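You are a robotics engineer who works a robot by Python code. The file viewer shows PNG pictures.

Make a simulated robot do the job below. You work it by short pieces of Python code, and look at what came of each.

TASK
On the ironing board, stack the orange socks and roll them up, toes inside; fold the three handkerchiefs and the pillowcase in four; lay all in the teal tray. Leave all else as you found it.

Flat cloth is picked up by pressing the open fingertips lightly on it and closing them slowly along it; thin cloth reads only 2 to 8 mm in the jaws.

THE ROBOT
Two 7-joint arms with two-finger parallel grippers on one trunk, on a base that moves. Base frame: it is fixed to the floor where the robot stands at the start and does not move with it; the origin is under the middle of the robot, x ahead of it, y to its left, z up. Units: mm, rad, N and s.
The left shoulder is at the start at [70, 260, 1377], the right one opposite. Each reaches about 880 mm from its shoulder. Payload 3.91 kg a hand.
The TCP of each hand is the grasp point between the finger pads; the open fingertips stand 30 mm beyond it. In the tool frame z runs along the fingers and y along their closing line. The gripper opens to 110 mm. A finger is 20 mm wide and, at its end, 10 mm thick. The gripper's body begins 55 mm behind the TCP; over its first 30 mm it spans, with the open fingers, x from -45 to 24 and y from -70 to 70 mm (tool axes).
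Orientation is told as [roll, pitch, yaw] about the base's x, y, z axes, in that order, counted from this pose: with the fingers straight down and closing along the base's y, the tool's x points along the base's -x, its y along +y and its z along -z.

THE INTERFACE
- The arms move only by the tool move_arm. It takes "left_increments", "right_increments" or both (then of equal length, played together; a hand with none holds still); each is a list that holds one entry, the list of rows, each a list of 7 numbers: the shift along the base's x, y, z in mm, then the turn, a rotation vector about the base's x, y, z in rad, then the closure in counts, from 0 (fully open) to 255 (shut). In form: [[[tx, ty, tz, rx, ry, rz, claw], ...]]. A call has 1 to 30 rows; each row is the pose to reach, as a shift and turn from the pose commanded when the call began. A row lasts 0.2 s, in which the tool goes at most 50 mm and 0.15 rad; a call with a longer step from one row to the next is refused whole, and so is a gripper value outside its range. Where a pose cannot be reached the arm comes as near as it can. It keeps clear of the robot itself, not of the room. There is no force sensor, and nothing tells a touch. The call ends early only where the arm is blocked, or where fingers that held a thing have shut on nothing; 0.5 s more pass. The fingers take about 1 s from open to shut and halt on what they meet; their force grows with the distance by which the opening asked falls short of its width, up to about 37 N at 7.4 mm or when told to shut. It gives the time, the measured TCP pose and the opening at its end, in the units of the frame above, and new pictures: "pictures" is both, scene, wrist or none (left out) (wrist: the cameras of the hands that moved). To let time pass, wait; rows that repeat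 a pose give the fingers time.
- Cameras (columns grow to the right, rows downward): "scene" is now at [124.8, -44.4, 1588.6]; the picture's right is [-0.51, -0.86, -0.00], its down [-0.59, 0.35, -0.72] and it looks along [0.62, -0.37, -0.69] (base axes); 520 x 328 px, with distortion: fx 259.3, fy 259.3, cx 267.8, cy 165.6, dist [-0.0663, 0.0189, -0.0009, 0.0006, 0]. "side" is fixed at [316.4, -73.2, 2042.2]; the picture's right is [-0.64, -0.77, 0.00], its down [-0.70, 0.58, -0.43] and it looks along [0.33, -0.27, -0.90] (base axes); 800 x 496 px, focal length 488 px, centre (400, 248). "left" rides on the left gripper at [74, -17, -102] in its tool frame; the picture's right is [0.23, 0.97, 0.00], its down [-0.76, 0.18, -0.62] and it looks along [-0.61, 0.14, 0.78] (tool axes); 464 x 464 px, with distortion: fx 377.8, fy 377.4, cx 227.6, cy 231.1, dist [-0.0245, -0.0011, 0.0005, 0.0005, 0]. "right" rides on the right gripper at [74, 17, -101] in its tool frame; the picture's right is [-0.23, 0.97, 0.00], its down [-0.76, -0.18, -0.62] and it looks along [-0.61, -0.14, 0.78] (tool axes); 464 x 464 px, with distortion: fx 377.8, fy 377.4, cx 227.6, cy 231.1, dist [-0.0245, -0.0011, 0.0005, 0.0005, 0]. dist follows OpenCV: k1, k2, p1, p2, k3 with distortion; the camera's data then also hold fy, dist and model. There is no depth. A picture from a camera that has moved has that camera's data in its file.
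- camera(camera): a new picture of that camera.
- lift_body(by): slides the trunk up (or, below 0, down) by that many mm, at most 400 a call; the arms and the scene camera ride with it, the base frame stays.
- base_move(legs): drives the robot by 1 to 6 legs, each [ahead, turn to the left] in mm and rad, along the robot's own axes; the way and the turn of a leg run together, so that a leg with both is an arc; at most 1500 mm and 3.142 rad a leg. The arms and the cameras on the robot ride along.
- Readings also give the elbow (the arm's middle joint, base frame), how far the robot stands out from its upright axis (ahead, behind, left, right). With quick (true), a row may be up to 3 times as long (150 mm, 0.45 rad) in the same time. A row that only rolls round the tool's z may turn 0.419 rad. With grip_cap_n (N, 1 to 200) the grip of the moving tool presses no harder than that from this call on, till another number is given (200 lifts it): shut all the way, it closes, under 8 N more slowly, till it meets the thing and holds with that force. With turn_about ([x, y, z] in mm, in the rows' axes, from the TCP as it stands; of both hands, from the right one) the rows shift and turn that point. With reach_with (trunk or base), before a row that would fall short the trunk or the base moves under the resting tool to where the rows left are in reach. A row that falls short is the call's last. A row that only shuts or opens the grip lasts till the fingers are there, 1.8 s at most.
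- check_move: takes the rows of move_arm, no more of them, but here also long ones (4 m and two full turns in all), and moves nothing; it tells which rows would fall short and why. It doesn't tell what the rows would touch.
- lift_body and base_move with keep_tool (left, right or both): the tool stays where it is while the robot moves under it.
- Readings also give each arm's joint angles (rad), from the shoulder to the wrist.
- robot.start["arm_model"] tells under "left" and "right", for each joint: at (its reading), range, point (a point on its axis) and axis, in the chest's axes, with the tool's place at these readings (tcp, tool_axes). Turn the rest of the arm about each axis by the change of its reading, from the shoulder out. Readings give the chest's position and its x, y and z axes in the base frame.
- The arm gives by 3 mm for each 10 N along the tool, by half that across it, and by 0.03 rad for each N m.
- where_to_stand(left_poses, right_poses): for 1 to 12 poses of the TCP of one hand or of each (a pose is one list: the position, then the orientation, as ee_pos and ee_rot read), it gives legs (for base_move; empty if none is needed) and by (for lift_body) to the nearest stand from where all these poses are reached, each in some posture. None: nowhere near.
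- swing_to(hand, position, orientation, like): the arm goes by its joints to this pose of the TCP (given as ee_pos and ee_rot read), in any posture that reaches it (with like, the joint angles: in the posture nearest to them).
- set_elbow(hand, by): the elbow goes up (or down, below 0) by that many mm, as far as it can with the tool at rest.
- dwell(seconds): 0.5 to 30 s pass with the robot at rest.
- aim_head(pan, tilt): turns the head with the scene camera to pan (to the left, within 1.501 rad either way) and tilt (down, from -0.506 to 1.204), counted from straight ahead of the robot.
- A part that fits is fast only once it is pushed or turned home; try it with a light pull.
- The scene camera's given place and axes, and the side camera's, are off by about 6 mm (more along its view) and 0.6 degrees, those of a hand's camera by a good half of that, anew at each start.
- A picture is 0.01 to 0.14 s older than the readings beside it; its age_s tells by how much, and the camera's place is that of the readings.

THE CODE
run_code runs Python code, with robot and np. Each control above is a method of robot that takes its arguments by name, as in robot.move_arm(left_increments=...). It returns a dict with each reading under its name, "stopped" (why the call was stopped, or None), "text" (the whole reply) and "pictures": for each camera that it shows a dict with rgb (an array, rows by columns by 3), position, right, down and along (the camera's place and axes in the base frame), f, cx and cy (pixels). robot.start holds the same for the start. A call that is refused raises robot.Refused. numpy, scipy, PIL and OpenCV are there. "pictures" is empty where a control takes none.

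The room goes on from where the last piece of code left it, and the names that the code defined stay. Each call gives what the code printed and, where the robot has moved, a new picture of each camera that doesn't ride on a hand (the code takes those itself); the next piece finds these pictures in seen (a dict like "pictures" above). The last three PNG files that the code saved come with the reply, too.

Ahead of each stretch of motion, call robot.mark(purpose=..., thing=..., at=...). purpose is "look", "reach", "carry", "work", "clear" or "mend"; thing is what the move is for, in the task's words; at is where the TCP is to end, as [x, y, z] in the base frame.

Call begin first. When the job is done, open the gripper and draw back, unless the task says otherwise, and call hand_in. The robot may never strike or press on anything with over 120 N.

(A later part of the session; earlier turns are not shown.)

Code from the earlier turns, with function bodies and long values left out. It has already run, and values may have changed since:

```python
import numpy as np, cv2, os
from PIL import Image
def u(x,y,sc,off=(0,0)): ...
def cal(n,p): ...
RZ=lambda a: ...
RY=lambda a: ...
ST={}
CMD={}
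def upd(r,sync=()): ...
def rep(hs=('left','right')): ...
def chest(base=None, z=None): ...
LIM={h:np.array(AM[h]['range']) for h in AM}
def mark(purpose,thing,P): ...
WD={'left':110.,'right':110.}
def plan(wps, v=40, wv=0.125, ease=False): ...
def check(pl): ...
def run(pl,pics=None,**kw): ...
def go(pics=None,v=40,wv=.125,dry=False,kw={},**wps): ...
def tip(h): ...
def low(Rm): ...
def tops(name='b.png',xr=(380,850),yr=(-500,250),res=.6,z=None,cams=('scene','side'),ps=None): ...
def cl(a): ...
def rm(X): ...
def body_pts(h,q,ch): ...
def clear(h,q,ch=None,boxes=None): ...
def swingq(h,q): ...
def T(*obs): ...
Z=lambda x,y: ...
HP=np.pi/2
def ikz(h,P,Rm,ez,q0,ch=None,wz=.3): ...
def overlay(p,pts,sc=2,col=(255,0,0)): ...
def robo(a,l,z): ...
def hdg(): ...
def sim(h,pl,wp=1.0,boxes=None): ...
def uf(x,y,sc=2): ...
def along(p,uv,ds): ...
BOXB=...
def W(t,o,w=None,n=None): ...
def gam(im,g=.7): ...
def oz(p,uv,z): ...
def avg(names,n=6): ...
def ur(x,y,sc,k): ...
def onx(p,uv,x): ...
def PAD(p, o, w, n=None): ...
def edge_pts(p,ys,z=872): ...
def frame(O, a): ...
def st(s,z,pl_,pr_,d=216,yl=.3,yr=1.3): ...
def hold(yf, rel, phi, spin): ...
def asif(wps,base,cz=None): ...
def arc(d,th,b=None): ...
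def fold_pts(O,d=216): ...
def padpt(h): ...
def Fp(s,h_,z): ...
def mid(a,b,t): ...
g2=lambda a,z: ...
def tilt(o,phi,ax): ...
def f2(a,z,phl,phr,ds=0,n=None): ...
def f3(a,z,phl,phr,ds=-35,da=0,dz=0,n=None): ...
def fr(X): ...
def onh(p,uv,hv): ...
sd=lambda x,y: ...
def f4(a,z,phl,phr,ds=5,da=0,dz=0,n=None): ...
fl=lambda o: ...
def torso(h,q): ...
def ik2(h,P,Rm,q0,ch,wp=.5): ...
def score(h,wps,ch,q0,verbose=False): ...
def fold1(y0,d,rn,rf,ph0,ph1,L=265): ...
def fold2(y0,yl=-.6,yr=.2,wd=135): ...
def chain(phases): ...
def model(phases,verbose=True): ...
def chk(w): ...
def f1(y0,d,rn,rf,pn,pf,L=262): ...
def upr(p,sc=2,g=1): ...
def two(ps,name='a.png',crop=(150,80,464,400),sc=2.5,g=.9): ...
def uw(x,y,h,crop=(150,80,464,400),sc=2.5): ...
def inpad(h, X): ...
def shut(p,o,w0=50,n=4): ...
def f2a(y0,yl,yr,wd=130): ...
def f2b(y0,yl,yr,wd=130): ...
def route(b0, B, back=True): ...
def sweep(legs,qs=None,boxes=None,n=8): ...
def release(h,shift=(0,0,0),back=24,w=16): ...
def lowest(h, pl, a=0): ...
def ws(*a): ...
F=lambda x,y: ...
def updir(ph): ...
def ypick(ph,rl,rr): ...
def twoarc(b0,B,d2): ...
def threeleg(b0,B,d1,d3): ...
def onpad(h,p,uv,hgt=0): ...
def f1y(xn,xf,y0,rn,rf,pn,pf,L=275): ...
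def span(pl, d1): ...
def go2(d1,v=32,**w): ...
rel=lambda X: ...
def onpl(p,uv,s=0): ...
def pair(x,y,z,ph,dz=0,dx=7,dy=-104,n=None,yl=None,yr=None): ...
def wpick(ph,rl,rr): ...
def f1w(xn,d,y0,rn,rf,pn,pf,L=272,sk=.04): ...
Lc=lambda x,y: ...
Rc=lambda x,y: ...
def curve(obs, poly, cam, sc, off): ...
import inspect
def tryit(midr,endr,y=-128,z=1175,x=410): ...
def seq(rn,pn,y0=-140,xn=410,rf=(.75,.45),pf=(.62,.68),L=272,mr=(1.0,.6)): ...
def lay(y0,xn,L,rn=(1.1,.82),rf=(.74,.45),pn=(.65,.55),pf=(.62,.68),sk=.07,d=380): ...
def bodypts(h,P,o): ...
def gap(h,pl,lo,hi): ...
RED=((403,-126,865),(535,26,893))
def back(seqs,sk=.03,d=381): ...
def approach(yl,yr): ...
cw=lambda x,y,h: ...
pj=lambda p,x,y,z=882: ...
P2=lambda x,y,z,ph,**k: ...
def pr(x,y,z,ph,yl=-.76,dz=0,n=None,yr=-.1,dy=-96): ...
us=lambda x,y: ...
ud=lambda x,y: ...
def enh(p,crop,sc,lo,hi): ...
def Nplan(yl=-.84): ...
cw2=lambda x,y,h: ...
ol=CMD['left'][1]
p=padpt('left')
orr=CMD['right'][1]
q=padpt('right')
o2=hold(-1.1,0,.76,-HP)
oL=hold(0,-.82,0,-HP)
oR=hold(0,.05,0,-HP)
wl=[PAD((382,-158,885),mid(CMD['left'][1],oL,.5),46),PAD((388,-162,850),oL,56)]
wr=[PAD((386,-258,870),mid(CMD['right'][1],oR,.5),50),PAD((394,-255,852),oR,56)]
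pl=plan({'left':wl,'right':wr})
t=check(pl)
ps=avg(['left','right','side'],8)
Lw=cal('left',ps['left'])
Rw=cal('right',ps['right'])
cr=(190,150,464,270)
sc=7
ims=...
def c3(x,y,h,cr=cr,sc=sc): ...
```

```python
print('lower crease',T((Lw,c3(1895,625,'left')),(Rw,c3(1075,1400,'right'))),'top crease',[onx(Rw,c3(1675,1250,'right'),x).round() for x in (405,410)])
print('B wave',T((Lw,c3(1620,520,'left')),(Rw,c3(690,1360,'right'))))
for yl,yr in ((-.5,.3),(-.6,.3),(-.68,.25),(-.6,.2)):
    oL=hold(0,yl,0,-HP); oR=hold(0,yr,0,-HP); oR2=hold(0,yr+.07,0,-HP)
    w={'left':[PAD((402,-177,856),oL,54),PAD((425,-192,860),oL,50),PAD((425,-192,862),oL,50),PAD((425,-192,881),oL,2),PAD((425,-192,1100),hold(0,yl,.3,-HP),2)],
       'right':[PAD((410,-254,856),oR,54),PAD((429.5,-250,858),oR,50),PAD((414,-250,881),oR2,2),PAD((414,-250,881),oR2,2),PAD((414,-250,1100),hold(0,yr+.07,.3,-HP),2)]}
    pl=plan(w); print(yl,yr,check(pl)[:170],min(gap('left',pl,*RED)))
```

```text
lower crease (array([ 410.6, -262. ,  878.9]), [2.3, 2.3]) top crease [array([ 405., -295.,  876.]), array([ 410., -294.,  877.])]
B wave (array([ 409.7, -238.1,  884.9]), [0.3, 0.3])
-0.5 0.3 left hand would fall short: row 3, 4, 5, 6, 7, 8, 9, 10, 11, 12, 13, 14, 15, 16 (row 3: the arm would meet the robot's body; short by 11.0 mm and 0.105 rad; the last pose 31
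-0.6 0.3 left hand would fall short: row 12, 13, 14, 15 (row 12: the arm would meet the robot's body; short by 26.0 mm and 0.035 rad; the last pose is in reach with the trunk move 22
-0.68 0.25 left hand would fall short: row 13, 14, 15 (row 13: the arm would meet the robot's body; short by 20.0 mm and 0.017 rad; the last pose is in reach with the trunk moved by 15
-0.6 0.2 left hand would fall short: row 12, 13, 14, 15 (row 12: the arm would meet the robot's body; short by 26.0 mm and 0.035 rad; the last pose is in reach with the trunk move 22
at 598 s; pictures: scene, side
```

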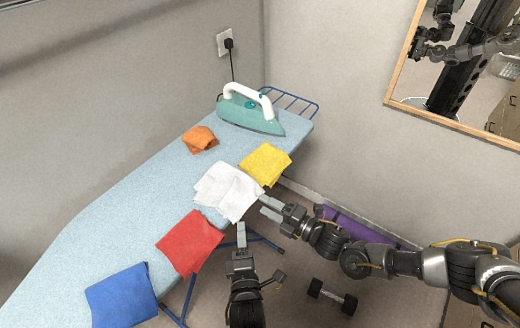

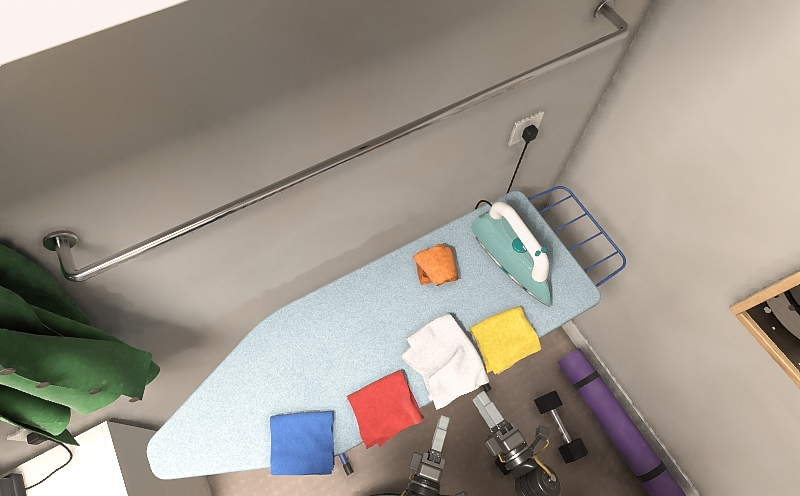

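```python
GP=dict(l=(5.5,29),r=(-5.5,-29),yl=-.6,yr=.37)
def pp(x,y,z,yf,ph,n=None,dl=0,dr=0,w=None):
    R=RZ(yf)@RY(ph); c=np.array([x,y,z],float)
    return (W(c+R@np.r_[GP['l'],0],hold(yf,GP['yl']+dl,ph,-HP),w,n),W(c+R@np.r_[GP['r'],0],hold(yf,GP['yr']+dr,ph,-HP),w,n))
b_now=(chest()[0][0],chest()[0][1],hdg())
up=ws(pp(419.5,-221,882,0,0),pp(432,-224,960,-.05,.05),pp(495,-240,1085,-.3,.1),pp(470,-290,1250,-.6,.1),pp(405,-310,1415,-.8,.1))
print(chk(up))
def laytray(y,L=185,x1=-622,z1=1312,fl_=1290):
    xf=x1-L+20
    return ws(pp(xf+25,y,fl_+L+60,np.pi,.2),pp(xf+5,y,fl_+L-3,np.pi,.35),pp(xf+50,y,fl_+L-50,np.pi,.55),pp(xf+115,y,fl_+L-115,np.pi,.8),pp(x1,y,z1,np.pi,1.0))
for B3 in ((20,20,-3.3),(-30,20,-3.3),(20,60,-3.15),(-30,0,-3.45),(-70,20,-3.3)):
    print(B3,chk(chain([(b_now,1304,up),(B3,1428,laytray(10))]))[:200])
```

```text
left hand would fall short: row 5 (row 5: the arm would meet the robot's body; short by 169.0 mm and 0.192 rad; another posture of the arm reaches the last pose; with reach_with the robot looks for a place from which the rows are in reach)
(20, 20, -3.3) left hand would fall short: row 5, 6, 7, 10 (row 5: the arm would meet the robot's body; short by 169.0 mm and 0.192 rad; another posture of the arm reaches the last pose; with reach_with the robot lo
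(-30, 20, -3.3) left hand would fall short: row 5, 6, 9, 10 (row 5: the arm would meet the robot's body; short by 169.0 mm and 0.192 rad; another posture of the arm reaches the last pose; with reach_with the robot lo
(20, 60, -3.15) left hand would fall short: row 5, 6, 7, 8, 10 (row 5: the arm would meet the robot's body; short by 169.0 mm and 0.192 rad; another posture of the arm reaches the last pose; with reach_with the robot
(-30, 0, -3.45) left hand would fall short: row 5, 6, 9, 10 (row 5: the arm would meet the robot's body; short by 169.0 mm and 0.192 rad; another posture of the arm reaches the last pose; with reach_with the robot lo
(-70, 20, -3.3) left hand would fall short: row 5, 6, 9, 10 (row 5: the arm would meet the robot's body; short by 169.0 mm and 0.192 rad; another posture of the arm reaches the last pose; with reach_with the robot lo
at 598 s; pictures: scene, side
```

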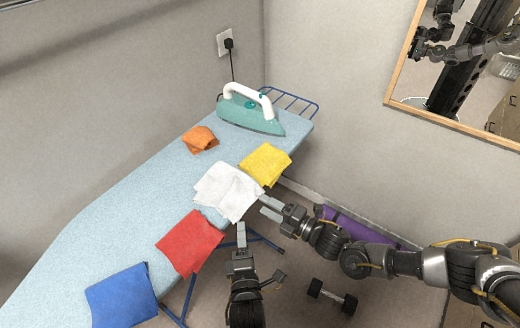

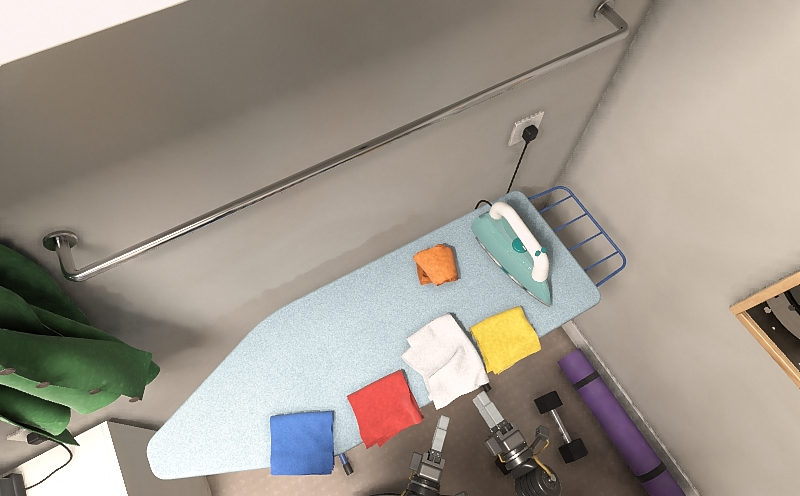

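```python
print(LIM['left'].round(2).tolist(),LIM['right'].round(2).tolist())
up=ws(pp(419.5,-221,882,0,0),pp(432,-224,960,-.05,.05),pp(495,-240,1085,-.3,.1),pp(490,-330,1250,-.6,.1),pp(450,-390,1415,-.85,.1))
print(chk(up))
model([(b_now,1304,up),((20,20,-3.3),1428,laytray(10))])
```

```text
[[-1.15, 2.97], [-0.4, 2.57], [-2.57, 2.57], [0.03, 2.51], [-1.47, 1.47], [-2.01, 2.01], [-3.0, 3.0]] [[-1.15, 2.97], [-0.4, 2.57], [-2.57, 2.57], [0.03, 2.51], [-1.47, 1.47], [-2.01, 2.01], [-3.0, 3.0]]
every row is in reach
left
  base [ 53.37 170.6   -0.96]
     [ 425. -192.  882.] [ 0.11 -0.1  -1.1   1.32  1.46 -0.04  1.68] m -0.15 elb [284. 178. 935.] board 0 iron 273
     [ 439. -195.  960.] [ 0.11 -0.05 -1.05  1.73  1.39 -0.16  1.36] m -0.05 elb [302. 192. 931.] board 38 iron 266
     [ 509. -214. 1084.] [ 0.2   0.05 -0.75  2.19  1.05 -0.66  1.12] m 0.32 elb [361. 184. 937.] board 30 iron 247
     [ 511. -309. 1249.] [ 0.62  0.06 -0.49  2.13  0.29 -1.22  1.69] m 0.24 elb [ 453.   69. 1013.] board 73 iron 239
     [ 475. -375. 1414.] [ 1.16 -0.32  0.23  1.76 -1.4  -1.33  2.65] m 0.05 elb [ 411.  -83. 1188.] board 249 rail 204
  base [20.  20.  -3.3]
     [-767.  -19. 1534.] [ 1.27  0.01  0.24  1.44 -1.33 -1.09  2.63] m 0.14 elb [-457. -178. 1344.] board 696 side 623
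     [-787.  -19. 1470.] [ 1.23 -0.06  0.38  1.34 -1.32 -1.19  2.52] m 0.15 elb [-450. -156. 1328.] board 696 side 623
     [-742.  -19. 1422.] [ 1.33 -0.39  0.99  1.4  -1.46 -1.73  2.25] m -1.75 elb [-420.  -52. 1360.] board 696 side 623
     [-676.  -19. 1356.] [ 1.38 -0.39  1.17  1.26 -1.46 -1.99  2.28] m -7.52 elb [-423.  -53. 1370.] board 696 side 623
     [-625.  -19. 1307.] [ 0.81 -0.39  0.25  1.91  0.17 -2.    1.38] m -3.58 elb [-341.  -47. 1206.] board 696 side 623
right
  base [ 53.37 170.6   -0.96]
     [ 414. -250.  882.] [ 0.79  0.35 -1.64  1.15  0.28  0.58 -0.62] m 0.56 elb [ -52. -306. 1045.] board 10 iron 171
     [ 425. -253.  960.] [ 0.87  0.45 -1.54  1.48  0.13  0.29 -0.61] m 0.79 elb [ -75. -337. 1077.] board 40 iron 168
     [ 481. -266. 1086.] [ 1.    0.4  -1.4   1.74  0.03 -0.28 -0.48] m 0.78 elb [ -40. -355. 1113.] board 150 iron 160
     [ 469. -351. 1251.] [ 1.25  0.44 -1.2   1.87 -0.26 -0.69 -0.15] m 0.62 elb [ -32. -392. 1204.] board 312 iron 215
     [ 425. -405. 1416.] [ 1.68  0.45 -1.11  1.84 -0.86 -0.82  0.48] m 0.53 elb [ -31. -402. 1356.] board 480 rail 340
  base [20.  20.  -3.3]
     [-757.   39. 1536.] [ 1.81  0.09 -1.34  1.21 -0.63 -0.55  0.35] m 0.49 elb [-370.  349. 1524.] board 642 coat 591
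     [-777.   39. 1474.] [ 1.76  0.03 -1.34  1.07 -0.69 -0.45  0.36] m 0.44 elb [-378.  329. 1505.] board 642 coat 591
     [-732.   39. 1428.] [ 1.78  0.06 -1.36  1.2  -0.91 -0.41  0.61] m 0.47 elb [-375.  340. 1512.] board 642 coat 591
     [-668.   39. 1364.] [ 1.85  0.1  -1.52  1.38 -1.02 -0.24  0.96] m 0.45 elb [-367.  352. 1532.] board 642 coat 591
     [-619.   39. 1317.] [ 1.89  0.11 -1.65  1.48 -1.01 -0.08  1.17] m 0.45 elb [-363.  355. 1545.] board 642 coat 591
at 598 s; pictures: scene, side
```

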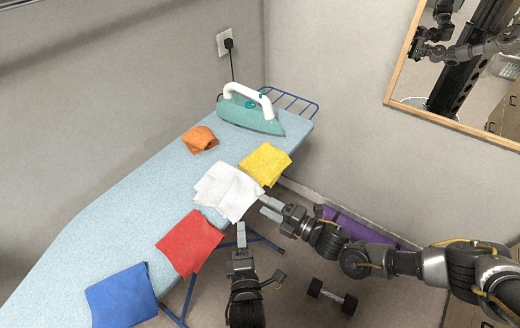

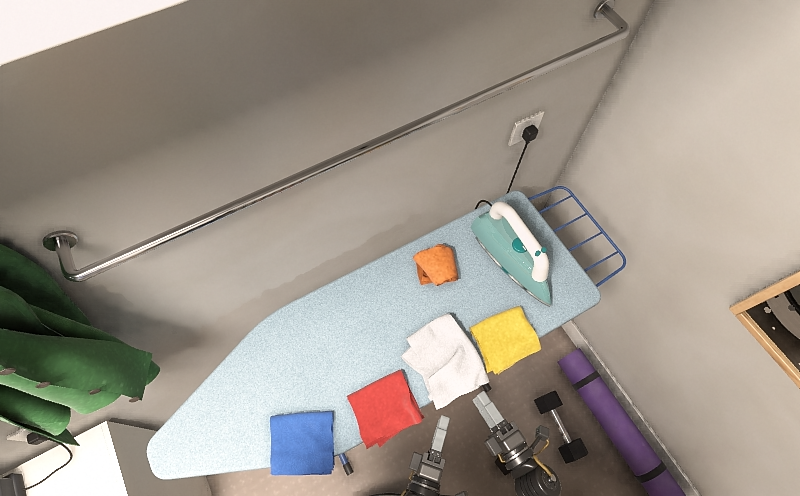

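```python
GP.update(sl=HP)
def pp(x,y,z,yf,ph,n=None,dl=0,dr=0,w=None):
    R=RZ(yf)@RY(ph); c=np.array([x,y,z],float)
    return (W(c+R@np.r_[GP['l'],0],hold(yf,GP['yl']+dl,ph,GP['sl']),w,n),W(c+R@np.r_[GP['r'],0],hold(yf,GP['yr']+dr,ph,-HP),w,n))
tl=tip('left'); print(tl.round())
up=ws(pp(419.5,-221,882,0,0),pp(432,-224,960,-.05,.05),pp(495,-240,1085,-.3,.1),pp(490,-330,1250,-.6,.1),pp(450,-390,1415,-.85,.1))
for via in (0,np.pi):
    roll={'left':[W((385,-162,880),hold(0,-.75,0,via)),W((390,-168,880),hold(0,-.68,0,HP))],'right':[CMD['right']+(None,)]*2}
    print(via,chk({h:roll[h]+up[h] for h in up})[:200])
    q=np.array(ST['left_joint angles']); qs=sim('left',plan({'left':roll['left']}))
model([(b_now,1304,{h:[W((385,-162,880),hold(0,-.75,0,np.pi)) if h=='left' else CMD[h]+(None,)]+up[h] for h in up}),((20,20,-3.3),1428,laytray(10))])
```

```text
[ 386. -162.  876.]
0 every row is in reach
left model end q [-0.15 -0.17 -0.83  1.51  1.1   0.22 -1.64] err 0.0 clear {'shelf': 722, 'tray': 746, 'dehum': 790} elbow [217. 243. 935.]
3.141592653589793 every row is in reach
left model end q [-0.1  -0.39 -0.68  2.5   1.46 -0.72  2.99] err 252.4 clear {'shelf': 630, 'tray': 674, 'dehum': 674} elbow [168. 178. 961.]
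left
  base [ 53.37 170.6   -0.96]
     [ 385. -162.  880.] [-0.25 -0.17 -0.71  1.6   0.87  0.26  2.99] m -0.64 elb [198. 270. 940.] board 18 coat 282
     [ 425. -192.  882.] [-0.04 -0.39 -0.59  2.49  1.46 -0.74  2.99] m -26.73 elb [183. 160. 960.] board 111 coat 282
     [ 439. -195.  960.] [ 0.05 -0.39 -0.58  2.5   1.46 -0.77  2.99] m -21.2 elb [200. 136. 962.] board 144 coat 282
     [ 509. -214. 1084.] [ 0.31 -0.39 -0.27  2.5   1.46 -1.18  2.99] m -10.46 elb [260.  65. 984.] board 140 coat 282
     [ 511. -309. 1249.] [ 0.76 -0.39 -0.1   2.17  1.46 -1.52  2.99] m -7.82 elb [ 338.  -37. 1074.] board 155 rail 199
     [ 475. -375. 1414.] [ 1.24 -0.39  0.04  1.73  1.46 -1.78  2.99] m -7.3 elb [ 386.  -98. 1220.] board 284 rail 153
  base [20.  20.  -3.3]
     [-767.  -19. 1534.] [ 1.46 -0.39  0.46  1.45  1.46 -1.59  2.86] m -1.86 elb [-421.  -40. 1416.] board 696 side 623
     [-787.  -19. 1470.] [ 1.41 -0.39  0.52  1.37  1.32 -1.55  2.99] m -1.76 elb [-421.  -42. 1397.] board 696 side 623
     [-742.  -19. 1422.] [ 1.31 -0.39  0.44  1.39  1.46 -1.57  2.99] m -3.09 elb [-415.  -40. 1364.] board 696 side 623
     [-676.  -19. 1356.] [ 1.17 -0.39  0.45  1.4   1.46 -1.64  2.99] m -10.02 elb [-403.  -43. 1315.] board 696 side 623
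     [-625.  -19. 1307.] [ 1.05 -0.39  0.45  1.4   1.46 -1.69  2.99] m -14.82 elb [-387.  -45. 1275.] board 696 side 623
right
  base [ 53.37 170.6   -0.96]
     [ 394. -255.  880.] [ 0.65  0.42 -1.59  1.39  0.47  0.21 -0.74] m 0.73 elb [ -97. -284. 1018.] board 30 iron 220
     [ 414. -250.  882.] [ 0.77  0.35 -1.58  1.16  0.22  0.58 -0.67] m 0.57 elb [ -56. -302. 1041.] board 10 iron 171
     [ 425. -253.  960.] [ 0.85  0.45 -1.49  1.48  0.08  0.29 -0.64] m 0.79 elb [ -77. -333. 1071.] board 40 iron 168
     [ 481. -266. 1086.] [ 0.97  0.39 -1.36  1.74  0.   -0.28 -0.5 ] m 0.78 elb [ -41. -351. 1106.] board 150 iron 160
     [ 469. -351. 1251.] [ 1.23  0.43 -1.16  1.87 -0.28 -0.69 -0.17] m 0.61 elb [ -31. -390. 1197.] board 312 iron 215
     [ 425. -405. 1416.] [ 1.66  0.44 -1.08  1.84 -0.88 -0.82  0.47] m 0.52 elb [ -29. -402. 1351.] board 480 rail 340
  base [20.  20.  -3.3]
     [-757.   39. 1536.] [ 1.77  0.08 -1.26  1.21 -0.64 -0.58  0.29] m 0.48 elb [-374.  347. 1511.] board 642 coat 591
     [-777.   39. 1474.] [ 1.73  0.03 -1.28  1.07 -0.7  -0.48  0.31] m 0.43 elb [-379.  328. 1496.] board 642 coat 591
     [-732.   39. 1428.] [ 1.76  0.06 -1.32  1.19 -0.92 -0.44  0.59] m 0.46 elb [-376.  339. 1506.] board 642 coat 591
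     [-668.   39. 1364.] [ 1.84  0.1  -1.51  1.37 -1.03 -0.25  0.95] m 0.44 elb [-368.  352. 1530.] board 642 coat 591
     [-619.   39. 1317.] [ 1.89  0.11 -1.64  1.48 -1.02 -0.08  1.16] m 0.45 elb [-363.  355. 1545.] board 642 coat 591
at 598 s; pictures: scene, side
```

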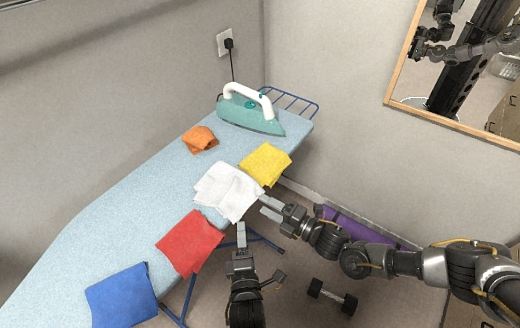

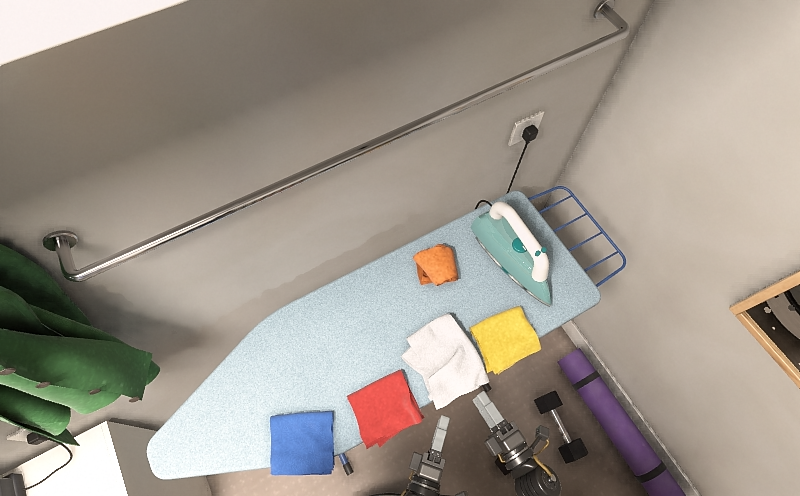

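```python
roll={'left':[W((385,-162,880),hold(0,-.75,0,0)),W((390,-168,880),hold(0,-.68,0,HP))],'right':[CMD['right']+(None,)]*2}
ru={h:roll[h]+up[h] for h in up}
model([(b_now,1304,ru),((20,20,-3.3),1428,laytray(10))])
for B3 in ((20,20,-3.3),(-30,20,-3.3),(20,60,-3.15),(-30,0,-3.45),(60,20,-3.3)):
    print(B3,chk(chain([(b_now,1304,ru),(B3,1428,laytray(10))]))[:200])
```

```text
left
  base [ 53.37 170.6   -0.96]
     [ 385. -162.  880.] [-0.07 -0.03 -1.05  1.53  1.26  0.08  0.01] m -0.5 elb [268. 248. 927.] board 18 coat 282
     [ 390. -168.  880.] [ 0.   -0.07 -1.12  1.44  1.4   0.04 -1.51] m -0.47 elb [270. 220. 929.] board 33 coat 282
     [ 425. -192.  882.] [ 0.11 -0.1  -1.1   1.32  1.46 -0.04 -1.46] m -0.15 elb [284. 178. 935.] board 0 iron 273
     [ 439. -195.  960.] [ 0.11 -0.05 -1.05  1.73  1.39 -0.16 -1.78] m -0.05 elb [302. 192. 931.] board 38 iron 266
     [ 509. -214. 1084.] [ 0.2   0.05 -0.75  2.19  1.05 -0.66 -2.02] m 0.32 elb [361. 184. 937.] board 30 iron 247
     [ 511. -309. 1249.] [ 0.63  0.08 -0.5   2.13  0.29 -1.22 -1.43] m 0.24 elb [ 459.   71. 1015.] board 75 iron 239
     [ 475. -375. 1414.] [ 1.16 -0.3   0.2   1.76 -1.41 -1.31 -0.45] m 0.04 elb [ 419.  -80. 1188.] board 249 rail 203
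  base [20.  20.  -3.3]
     [-767.  -19. 1534.] [ 1.27  0.02  0.22  1.45 -1.32 -1.07 -0.49] m 0.14 elb [-458. -183. 1344.] board 696 side 623
     [-787.  -19. 1470.] [ 1.23  0.16  0.    1.36 -1.25 -0.92 -0.33] m 0.21 elb [-458. -229. 1334.] board 696 side 621
     [-742.  -19. 1422.] [ 1.39  0.51 -0.68  1.55 -1.21 -0.54  0.39] m 0.25 elb [-450. -340. 1390.] board 696 side 510
     [-676.  -19. 1356.] [ 1.59  0.68 -1.18  1.77 -1.1  -0.3   0.88] m 0.36 elb [-432. -391. 1445.] board 696 side 458
     [-625.  -19. 1307.] [ 1.7   0.73 -1.43  1.89 -1.02 -0.17  1.12] m 0.45 elb [-422. -405. 1470.] board 696 side 444
right
  base [ 53.37 170.6   -0.96]
     [ 394. -255.  880.] [ 0.65  0.42 -1.59  1.39  0.47  0.21 -0.74] m 0.73 elb [ -97. -284. 1018.] board 30 iron 220
     [ 394. -255.  880.] [ 0.61  0.42 -1.52  1.4   0.41  0.22 -0.78] m 0.73 elb [-102. -278. 1012.] board 30 iron 220
     [ 414. -250.  882.] [ 0.75  0.35 -1.53  1.16  0.16  0.59 -0.71] m 0.57 elb [ -58. -300. 1038.] board 10 iron 171
     [ 425. -253.  960.] [ 0.83  0.45 -1.45  1.48  0.05  0.29 -0.66] m 0.79 elb [ -79. -330. 1067.] board 40 iron 168
     [ 481. -266. 1086.] [ 0.95  0.39 -1.32  1.74 -0.02 -0.28 -0.52] m 0.78 elb [ -41. -347. 1101.] board 150 iron 160
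     [ 469. -351. 1251.] [ 1.21  0.42 -1.13  1.87 -0.3  -0.69 -0.18] m 0.61 elb [ -30. -388. 1192.] board 312 iron 215
     [ 425. -405. 1416.] [ 1.67  0.44 -1.09  1.84 -0.88 -0.82  0.47] m 0.52 elb [ -29. -402. 1352.] board 480 rail 340
  base [20.  20.  -3.3]
     [-757.   39. 1536.] [ 1.78  0.08 -1.28  1.21 -0.64 -0.58  0.3 ] m 0.48 elb [-373.  347. 1514.] board 642 coat 591
     [-777.   39. 1474.] [ 1.73  0.03 -1.29  1.07 -0.7  -0.48  0.32] m 0.43 elb [-379.  329. 1498.] board 642 coat 591
     [-732.   39. 1428.] [ 1.76  0.06 -1.33  1.19 -0.92 -0.43  0.59] m 0.46 elb [-376.  339. 1508.] board 642 coat 591
     [-668.   39. 1364.] [ 1.84  0.1  -1.51  1.37 -1.03 -0.25  0.96] m 0.44 elb [-368.  352. 1530.] board 642 coat 591
     [-619.   39. 1317.] [ 1.89  0.11 -1.65  1.48 -1.01 -0.08  1.16] m 0.45 elb [-363.  355. 1545.] board 642 coat 591
(20, 20, -3.3) every row is in reach
(-30, 20, -3.3) every row is in reach
(20, 60, -3.15) every row is in reach
(-30, 0, -3.45) every row is in reach
(60, 20, -3.3) every row is in reach
at 598 s; pictures: scene, side
```

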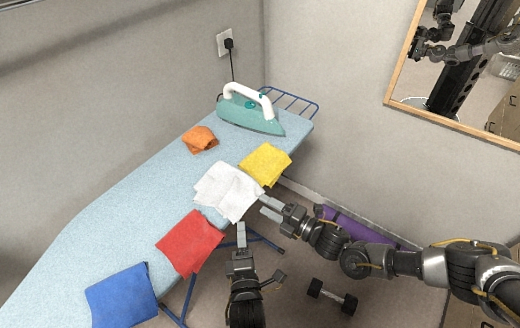

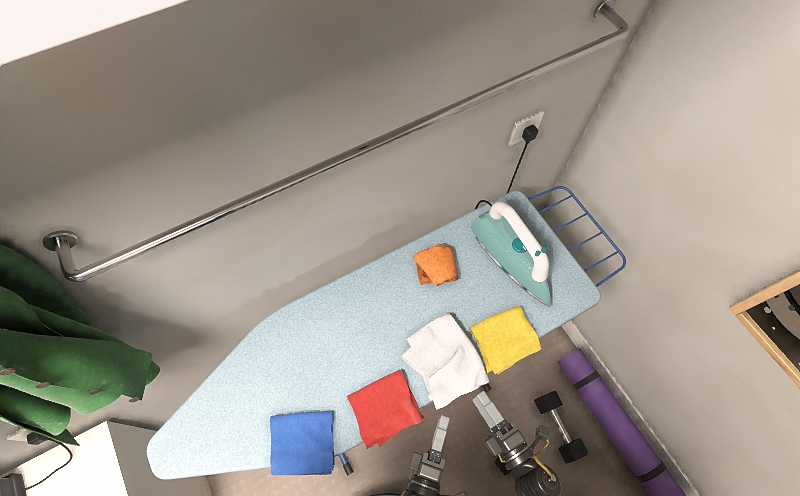

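```python
P0,o0=CMD['left']; P1=P0-14*o0[:,2]
a=plan({'left':[(P1,o0,26,2)]})['left']
a+=[(P1,o0@RZ(np.pi*k/8),26) for k in range(1,9)]
sv=(CMD['left'],WD['left']); CMD['left']=(P1,a[-1][1]); WD['left']=26
oL=hold(0,-.62,0,HP); oR=hold(0,.3,0,-HP)
print(np.abs(a[-1][1]-hold(0,-.82,0,HP)).max())
b=plan({'left':[PAD((392,-168,856),hold(0,-.7,0,HP),54,3),PAD((424.5,-191,858),oL,54,3)],'right':[PAD((404,-255,856),hold(0,.2,0,-HP),54),PAD((429.5,-250,858),oR,52)]})
CMD['left'],WD['left']=sv
pl={'left':a+b['left'],'right':[CMD['right']+(WD['right'],)]*len(a)+b['right']}
t=check(pl); print(len(pl['left']),t,gap('left',pl,*RED))
if t=='every row is in reach':
    mark('reach','pillowcase',pl['left'][-1][0]); run(pl); rep()
def two(ps,name='a.png',crop=(150,80,464,400),sc=2.5,g=.9):
    ims=[]
    for h in ('left','right'):
        im=gam(ps[h]['rgb'],g); im=np.rot90(im,-1)[crop[1]:crop[3],crop[0]:crop[2]]
        if h=='left' and GP['sl']>0: im=np.rot90(np.rot90(gam(ps[h]['rgb'],g),-1)[464-crop[3]:464-crop[1],crop[0]:crop[2]],2)
        ims.append(cv2.resize(np.ascontiguousarray(im),None,fx=sc,fy=sc,interpolation=cv2.INTER_CUBIC))
    Image.fromarray(np.hstack(ims)).save(name)
def uw(x,y,h,crop=(150,80,464,400),sc=2.5):
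    if h=='right': x-=(crop[2]-crop[0])*sc
    if h=='left' and GP['sl']>0:
        a,b=u((crop[2]-crop[0])*sc-1-x,(crop[3]-crop[1])*sc-1-y,sc,(crop[0],464-crop[3]))
    else: a,b=u(x,y,sc,crop[:2])
    return (b,463-a)
ps=avg(['left','right'],4); two(ps,'c.png',(130,100,464,380),2.6)
```

```text
2.1633160576007775e-16
16 every row is in reach [44, 49, 41, 23, 22, 31, 28, 38, 42, 29, 33, 34, 34, 30, 23, 13]
left pos [ 398.9 -174.   882.2] err [-1.2 -0.4 -2.8] rot err [-0.003 -0.011  0.005] w 54.0 q [ 0.05 -0.12 -1.    1.36  1.35  0.05 -1.5 ] elbow [268. 192. 933.]
right pos [ 400.7 -259.9  884.2] err [-0.1 -1.   0.2] rot err [ 0.002 -0.001 -0.004] w 51.4 q [ 0.8   0.33 -1.71  1.16  0.41  0.47 -0.56] elbow [ -41. -305. 1046.]
t 602.3 stopped None chest z 1304.1
at 602 s; pictures: scene, side, c.png
```

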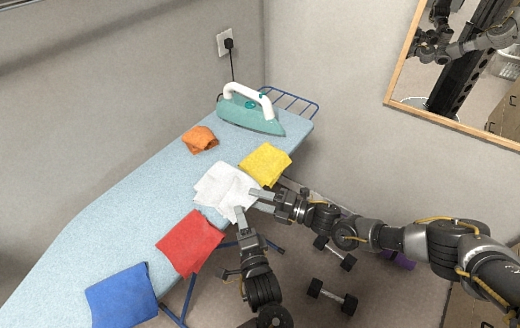

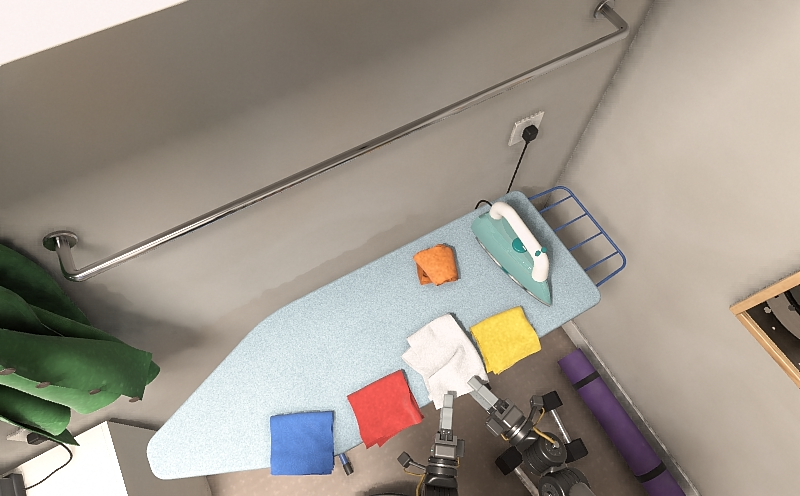

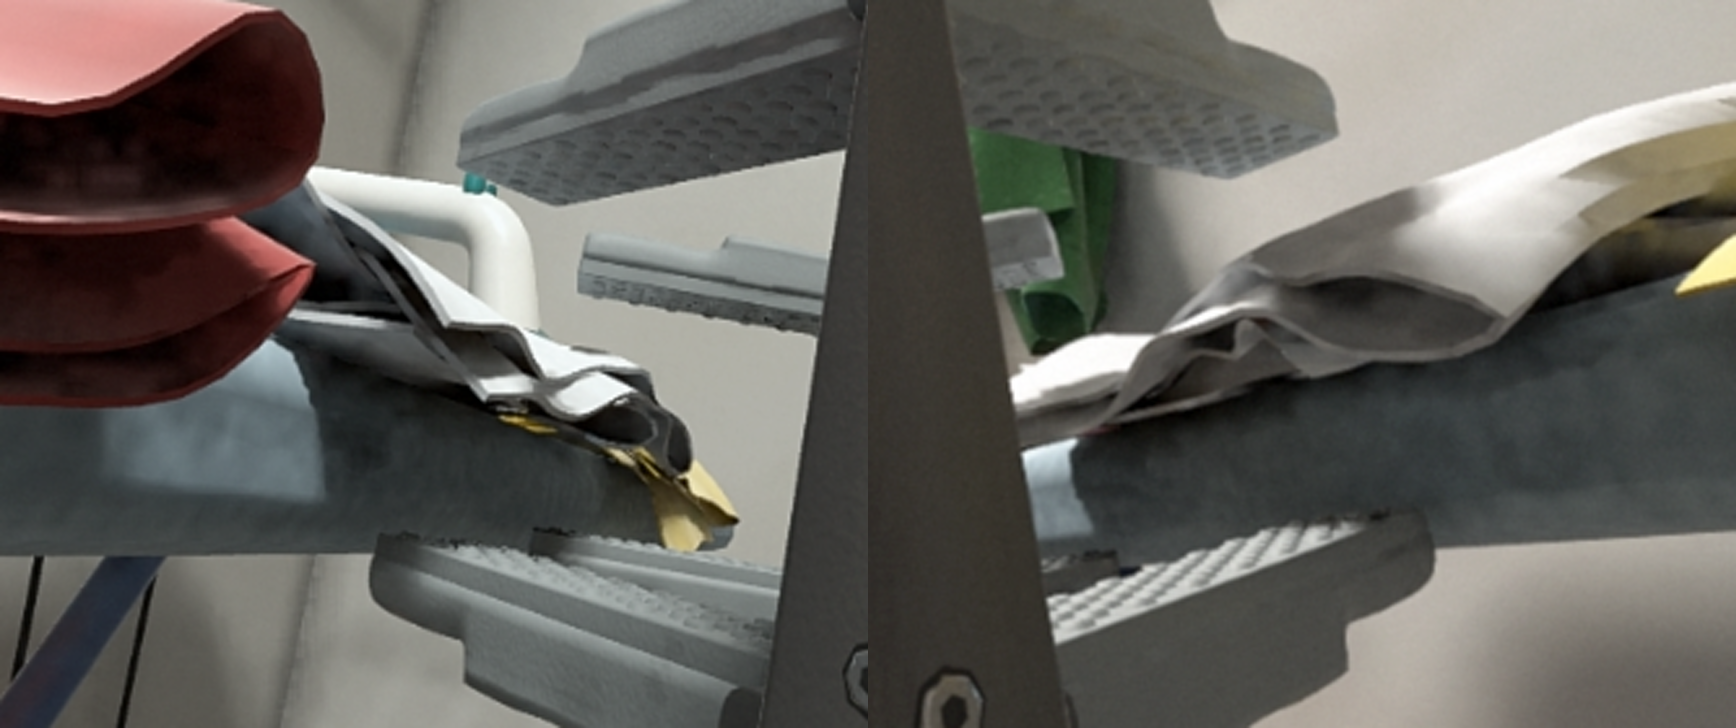

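```python
oR2=hold(0,.37,0,-HP)
wr=shut((429.5,-250,881),oR,n=4)+[PAD((418,-250,881),oR2,0,3)]
go(right=wr)
ps=avg(['left','right','side'],4); two(ps,'c.png',(130,100,464,380),2.6)
tops('b.png',(340,640),(-380,-100),.35,cams=('side',),ps=ps)
```

```text
right pos [ 389.9 -261.4  882.7] err [-0.1 -0.6  0.7] rot err [ 0.005 -0.    -0.006] w 3.7 q [ 0.82  0.34 -1.72  1.14  0.38  0.56 -0.55] elbow [ -44. -310. 1051.]
t 605.5 stopped None chest z 1304.1
at 605 s; pictures: scene, side, c.png, b.png
```

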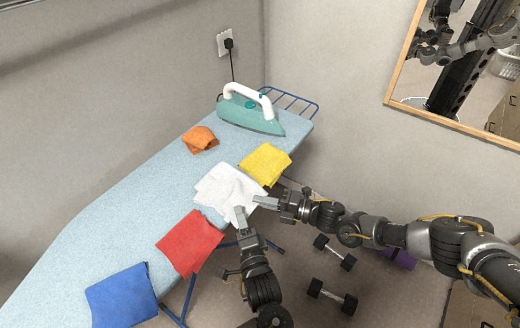

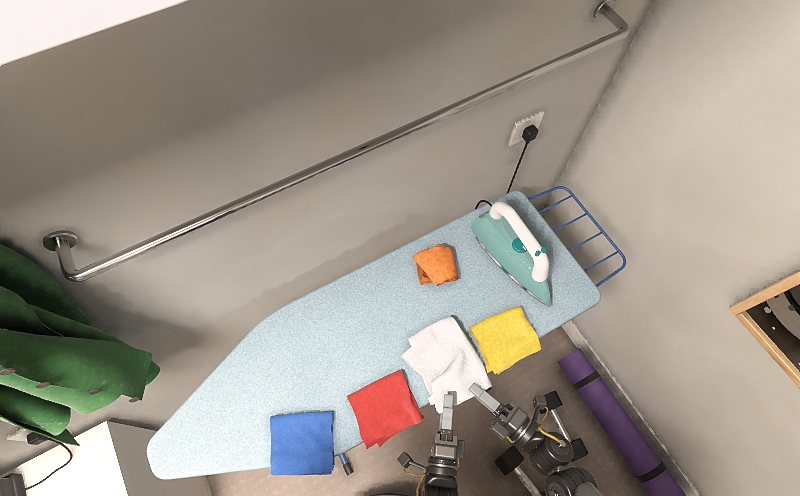

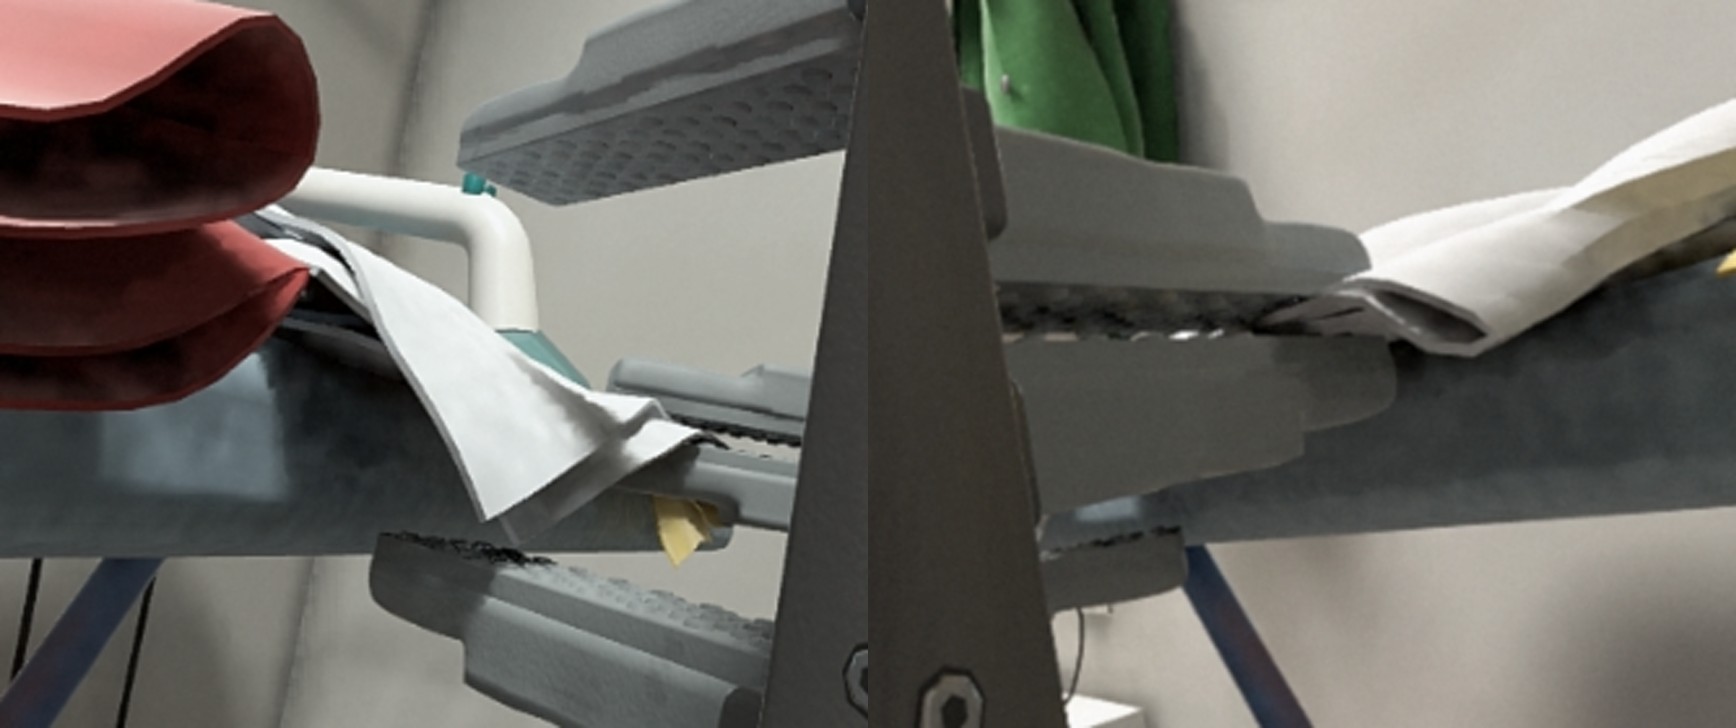

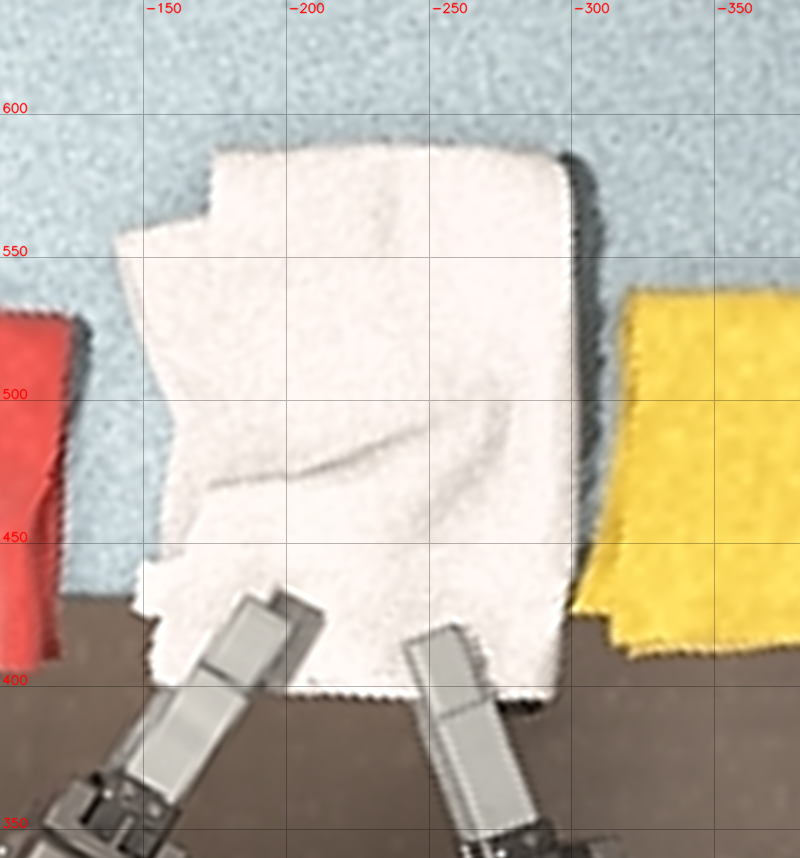

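```python
wl=shut((425,-191,883),oL,n=4)
go(left=wl)
ps=avg(['left','right','side'],3); two(ps,'c.png',(130,100,464,380),2.6)
tops('b.png',(340,640),(-380,-100),.35,cams=('side',),ps=ps)
tl,tr=tip('left'),tip('right'); print(tl.round(1),tr.round(1))
```

```text
left pos [ 399.  -173.9  882. ] err [-1.6 -0.3 -2. ] rot err [-0.004 -0.009  0.005] w 4.1 q [ 0.05 -0.12 -1.    1.35  1.35  0.05 -1.5 ] elbow [268. 192. 933.]
t 608.3 stopped None chest z 1304.1
[ 423.5 -191.2  882.3] [ 417.9 -251.   882.9]
at 608 s; pictures: scene, side, c.png, b.png
```

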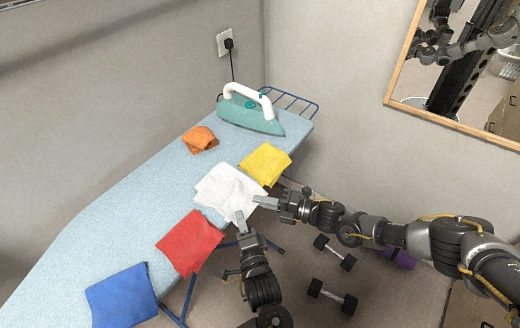

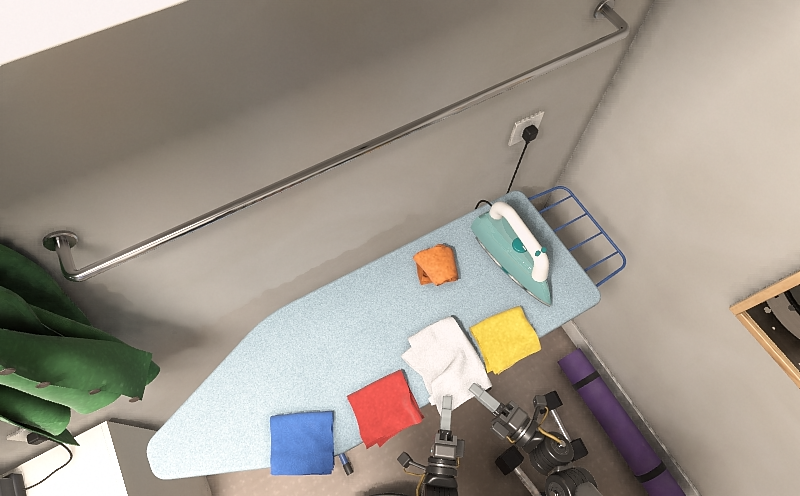

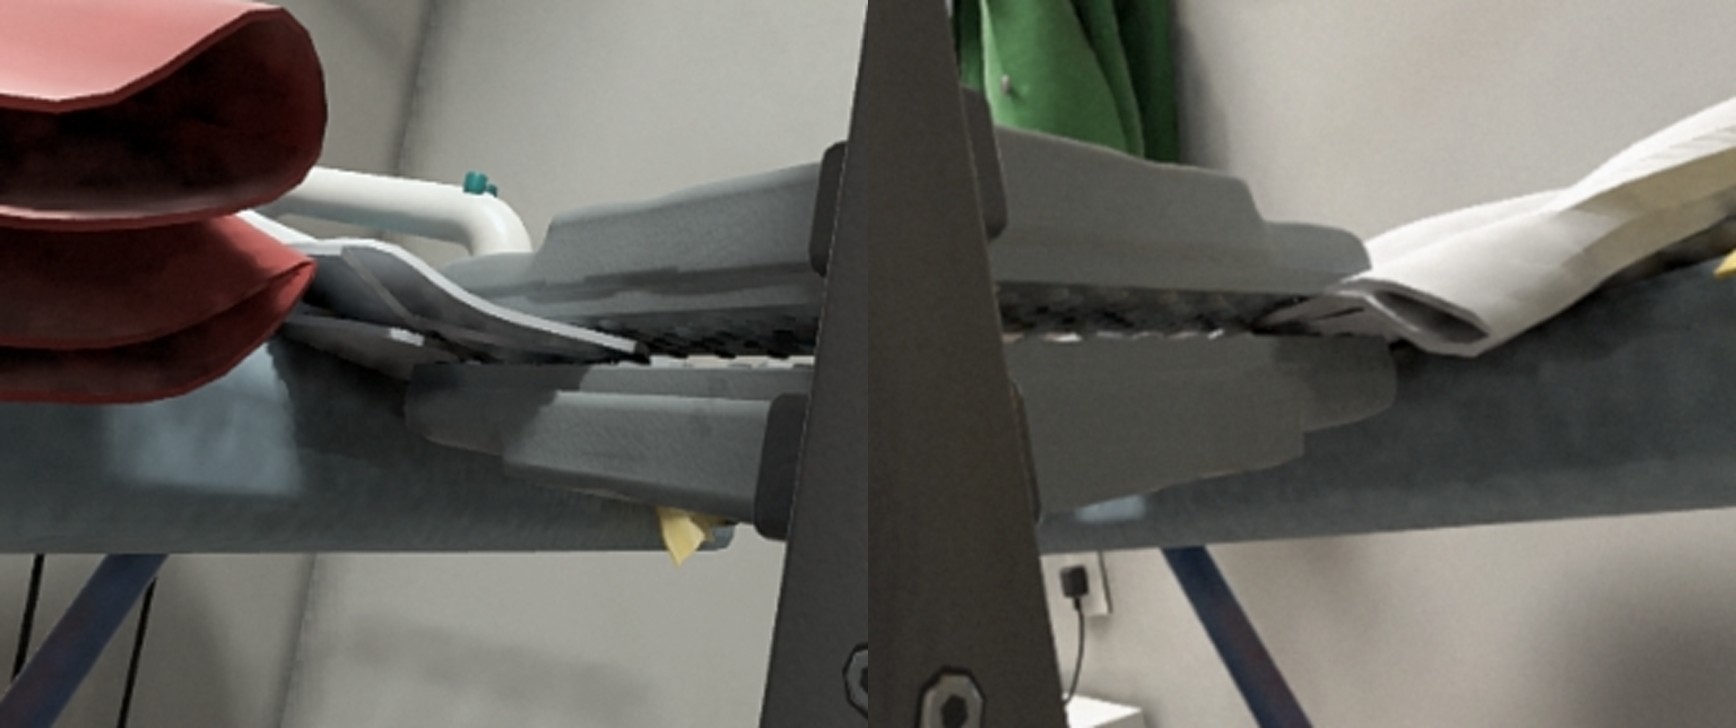

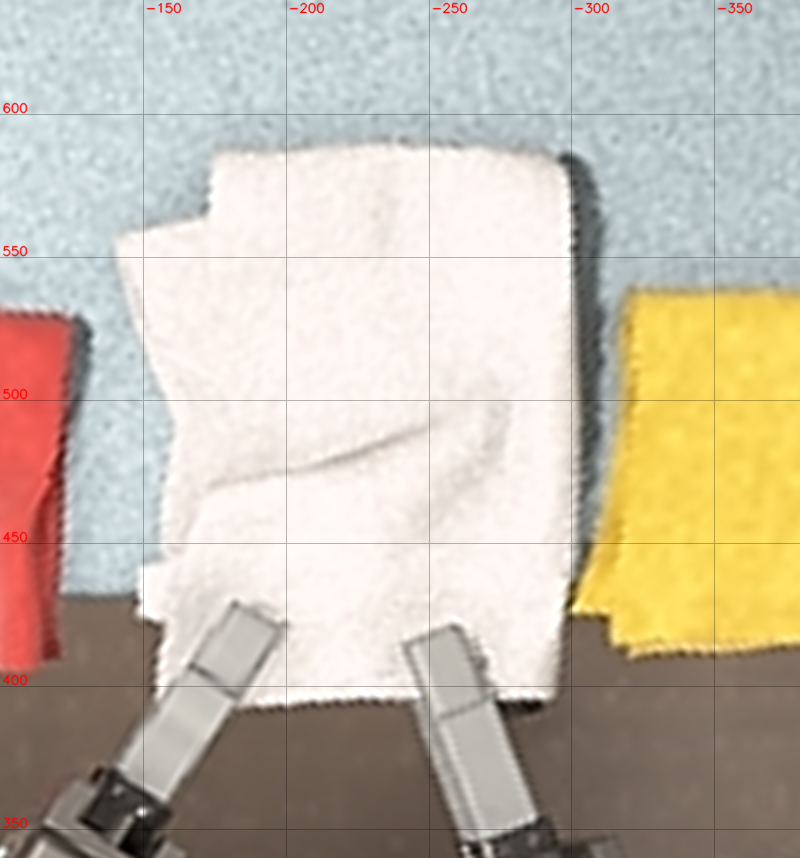

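```python
GP.update(l=(2.8,30),r=(-2.8,-30),yl=-.62,yr=.37)
mark('carry','pillowcase',(-622,10,1312))
r=upd(robot.lift_body(by=122),('left','right')); rep()
b_now=(chest()[0][0],chest()[0][1],hdg())
up=ws(pp(455,-232,1100,-.15,.08),pp(490,-320,1330,-.55,.12),pp(440,-385,1545,-.85,.15))
pl=plan(up,44); t=check(pl); print(len(pl['left']),t)
qs={h:sim(h,pl,boxes={**BOXB,'blue':((400,50,870),(580,230,895))})[-1] for h in pl}
B3=(20,25,-3.3); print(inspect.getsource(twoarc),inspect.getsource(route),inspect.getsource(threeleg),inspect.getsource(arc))
```

```text
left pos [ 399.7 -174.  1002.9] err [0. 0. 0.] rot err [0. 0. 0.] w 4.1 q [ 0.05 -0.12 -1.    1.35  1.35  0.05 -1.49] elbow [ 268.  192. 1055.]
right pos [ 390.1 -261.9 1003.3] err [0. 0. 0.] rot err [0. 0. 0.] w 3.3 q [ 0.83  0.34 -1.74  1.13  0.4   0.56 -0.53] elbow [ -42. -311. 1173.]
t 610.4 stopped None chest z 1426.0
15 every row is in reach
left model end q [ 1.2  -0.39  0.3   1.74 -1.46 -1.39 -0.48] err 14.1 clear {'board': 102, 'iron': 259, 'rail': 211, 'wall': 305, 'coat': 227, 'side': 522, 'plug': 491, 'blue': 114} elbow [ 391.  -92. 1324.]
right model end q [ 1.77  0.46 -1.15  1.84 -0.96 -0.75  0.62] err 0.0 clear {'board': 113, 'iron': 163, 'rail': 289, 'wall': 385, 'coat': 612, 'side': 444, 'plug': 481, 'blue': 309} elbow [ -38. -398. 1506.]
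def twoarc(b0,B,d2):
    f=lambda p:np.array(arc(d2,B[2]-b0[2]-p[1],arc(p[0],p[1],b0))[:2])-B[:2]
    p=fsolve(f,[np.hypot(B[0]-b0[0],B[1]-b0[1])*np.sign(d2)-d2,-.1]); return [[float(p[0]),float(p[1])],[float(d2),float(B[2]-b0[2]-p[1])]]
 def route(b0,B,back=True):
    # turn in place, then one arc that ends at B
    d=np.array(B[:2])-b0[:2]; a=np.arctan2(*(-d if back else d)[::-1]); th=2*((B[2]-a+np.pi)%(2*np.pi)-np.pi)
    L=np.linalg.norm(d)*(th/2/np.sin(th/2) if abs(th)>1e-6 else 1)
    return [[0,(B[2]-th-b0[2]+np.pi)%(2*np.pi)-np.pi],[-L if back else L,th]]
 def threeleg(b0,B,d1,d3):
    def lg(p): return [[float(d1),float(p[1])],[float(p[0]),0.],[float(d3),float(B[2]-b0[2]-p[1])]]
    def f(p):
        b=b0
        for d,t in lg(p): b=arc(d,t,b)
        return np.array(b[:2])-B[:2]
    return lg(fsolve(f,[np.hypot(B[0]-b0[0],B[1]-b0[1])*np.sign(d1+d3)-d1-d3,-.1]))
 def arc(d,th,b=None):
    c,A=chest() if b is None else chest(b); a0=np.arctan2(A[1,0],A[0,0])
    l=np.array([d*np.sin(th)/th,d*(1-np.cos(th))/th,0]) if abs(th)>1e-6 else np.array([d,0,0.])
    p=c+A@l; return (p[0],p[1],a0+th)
at 610 s; pictures: scene, side
```

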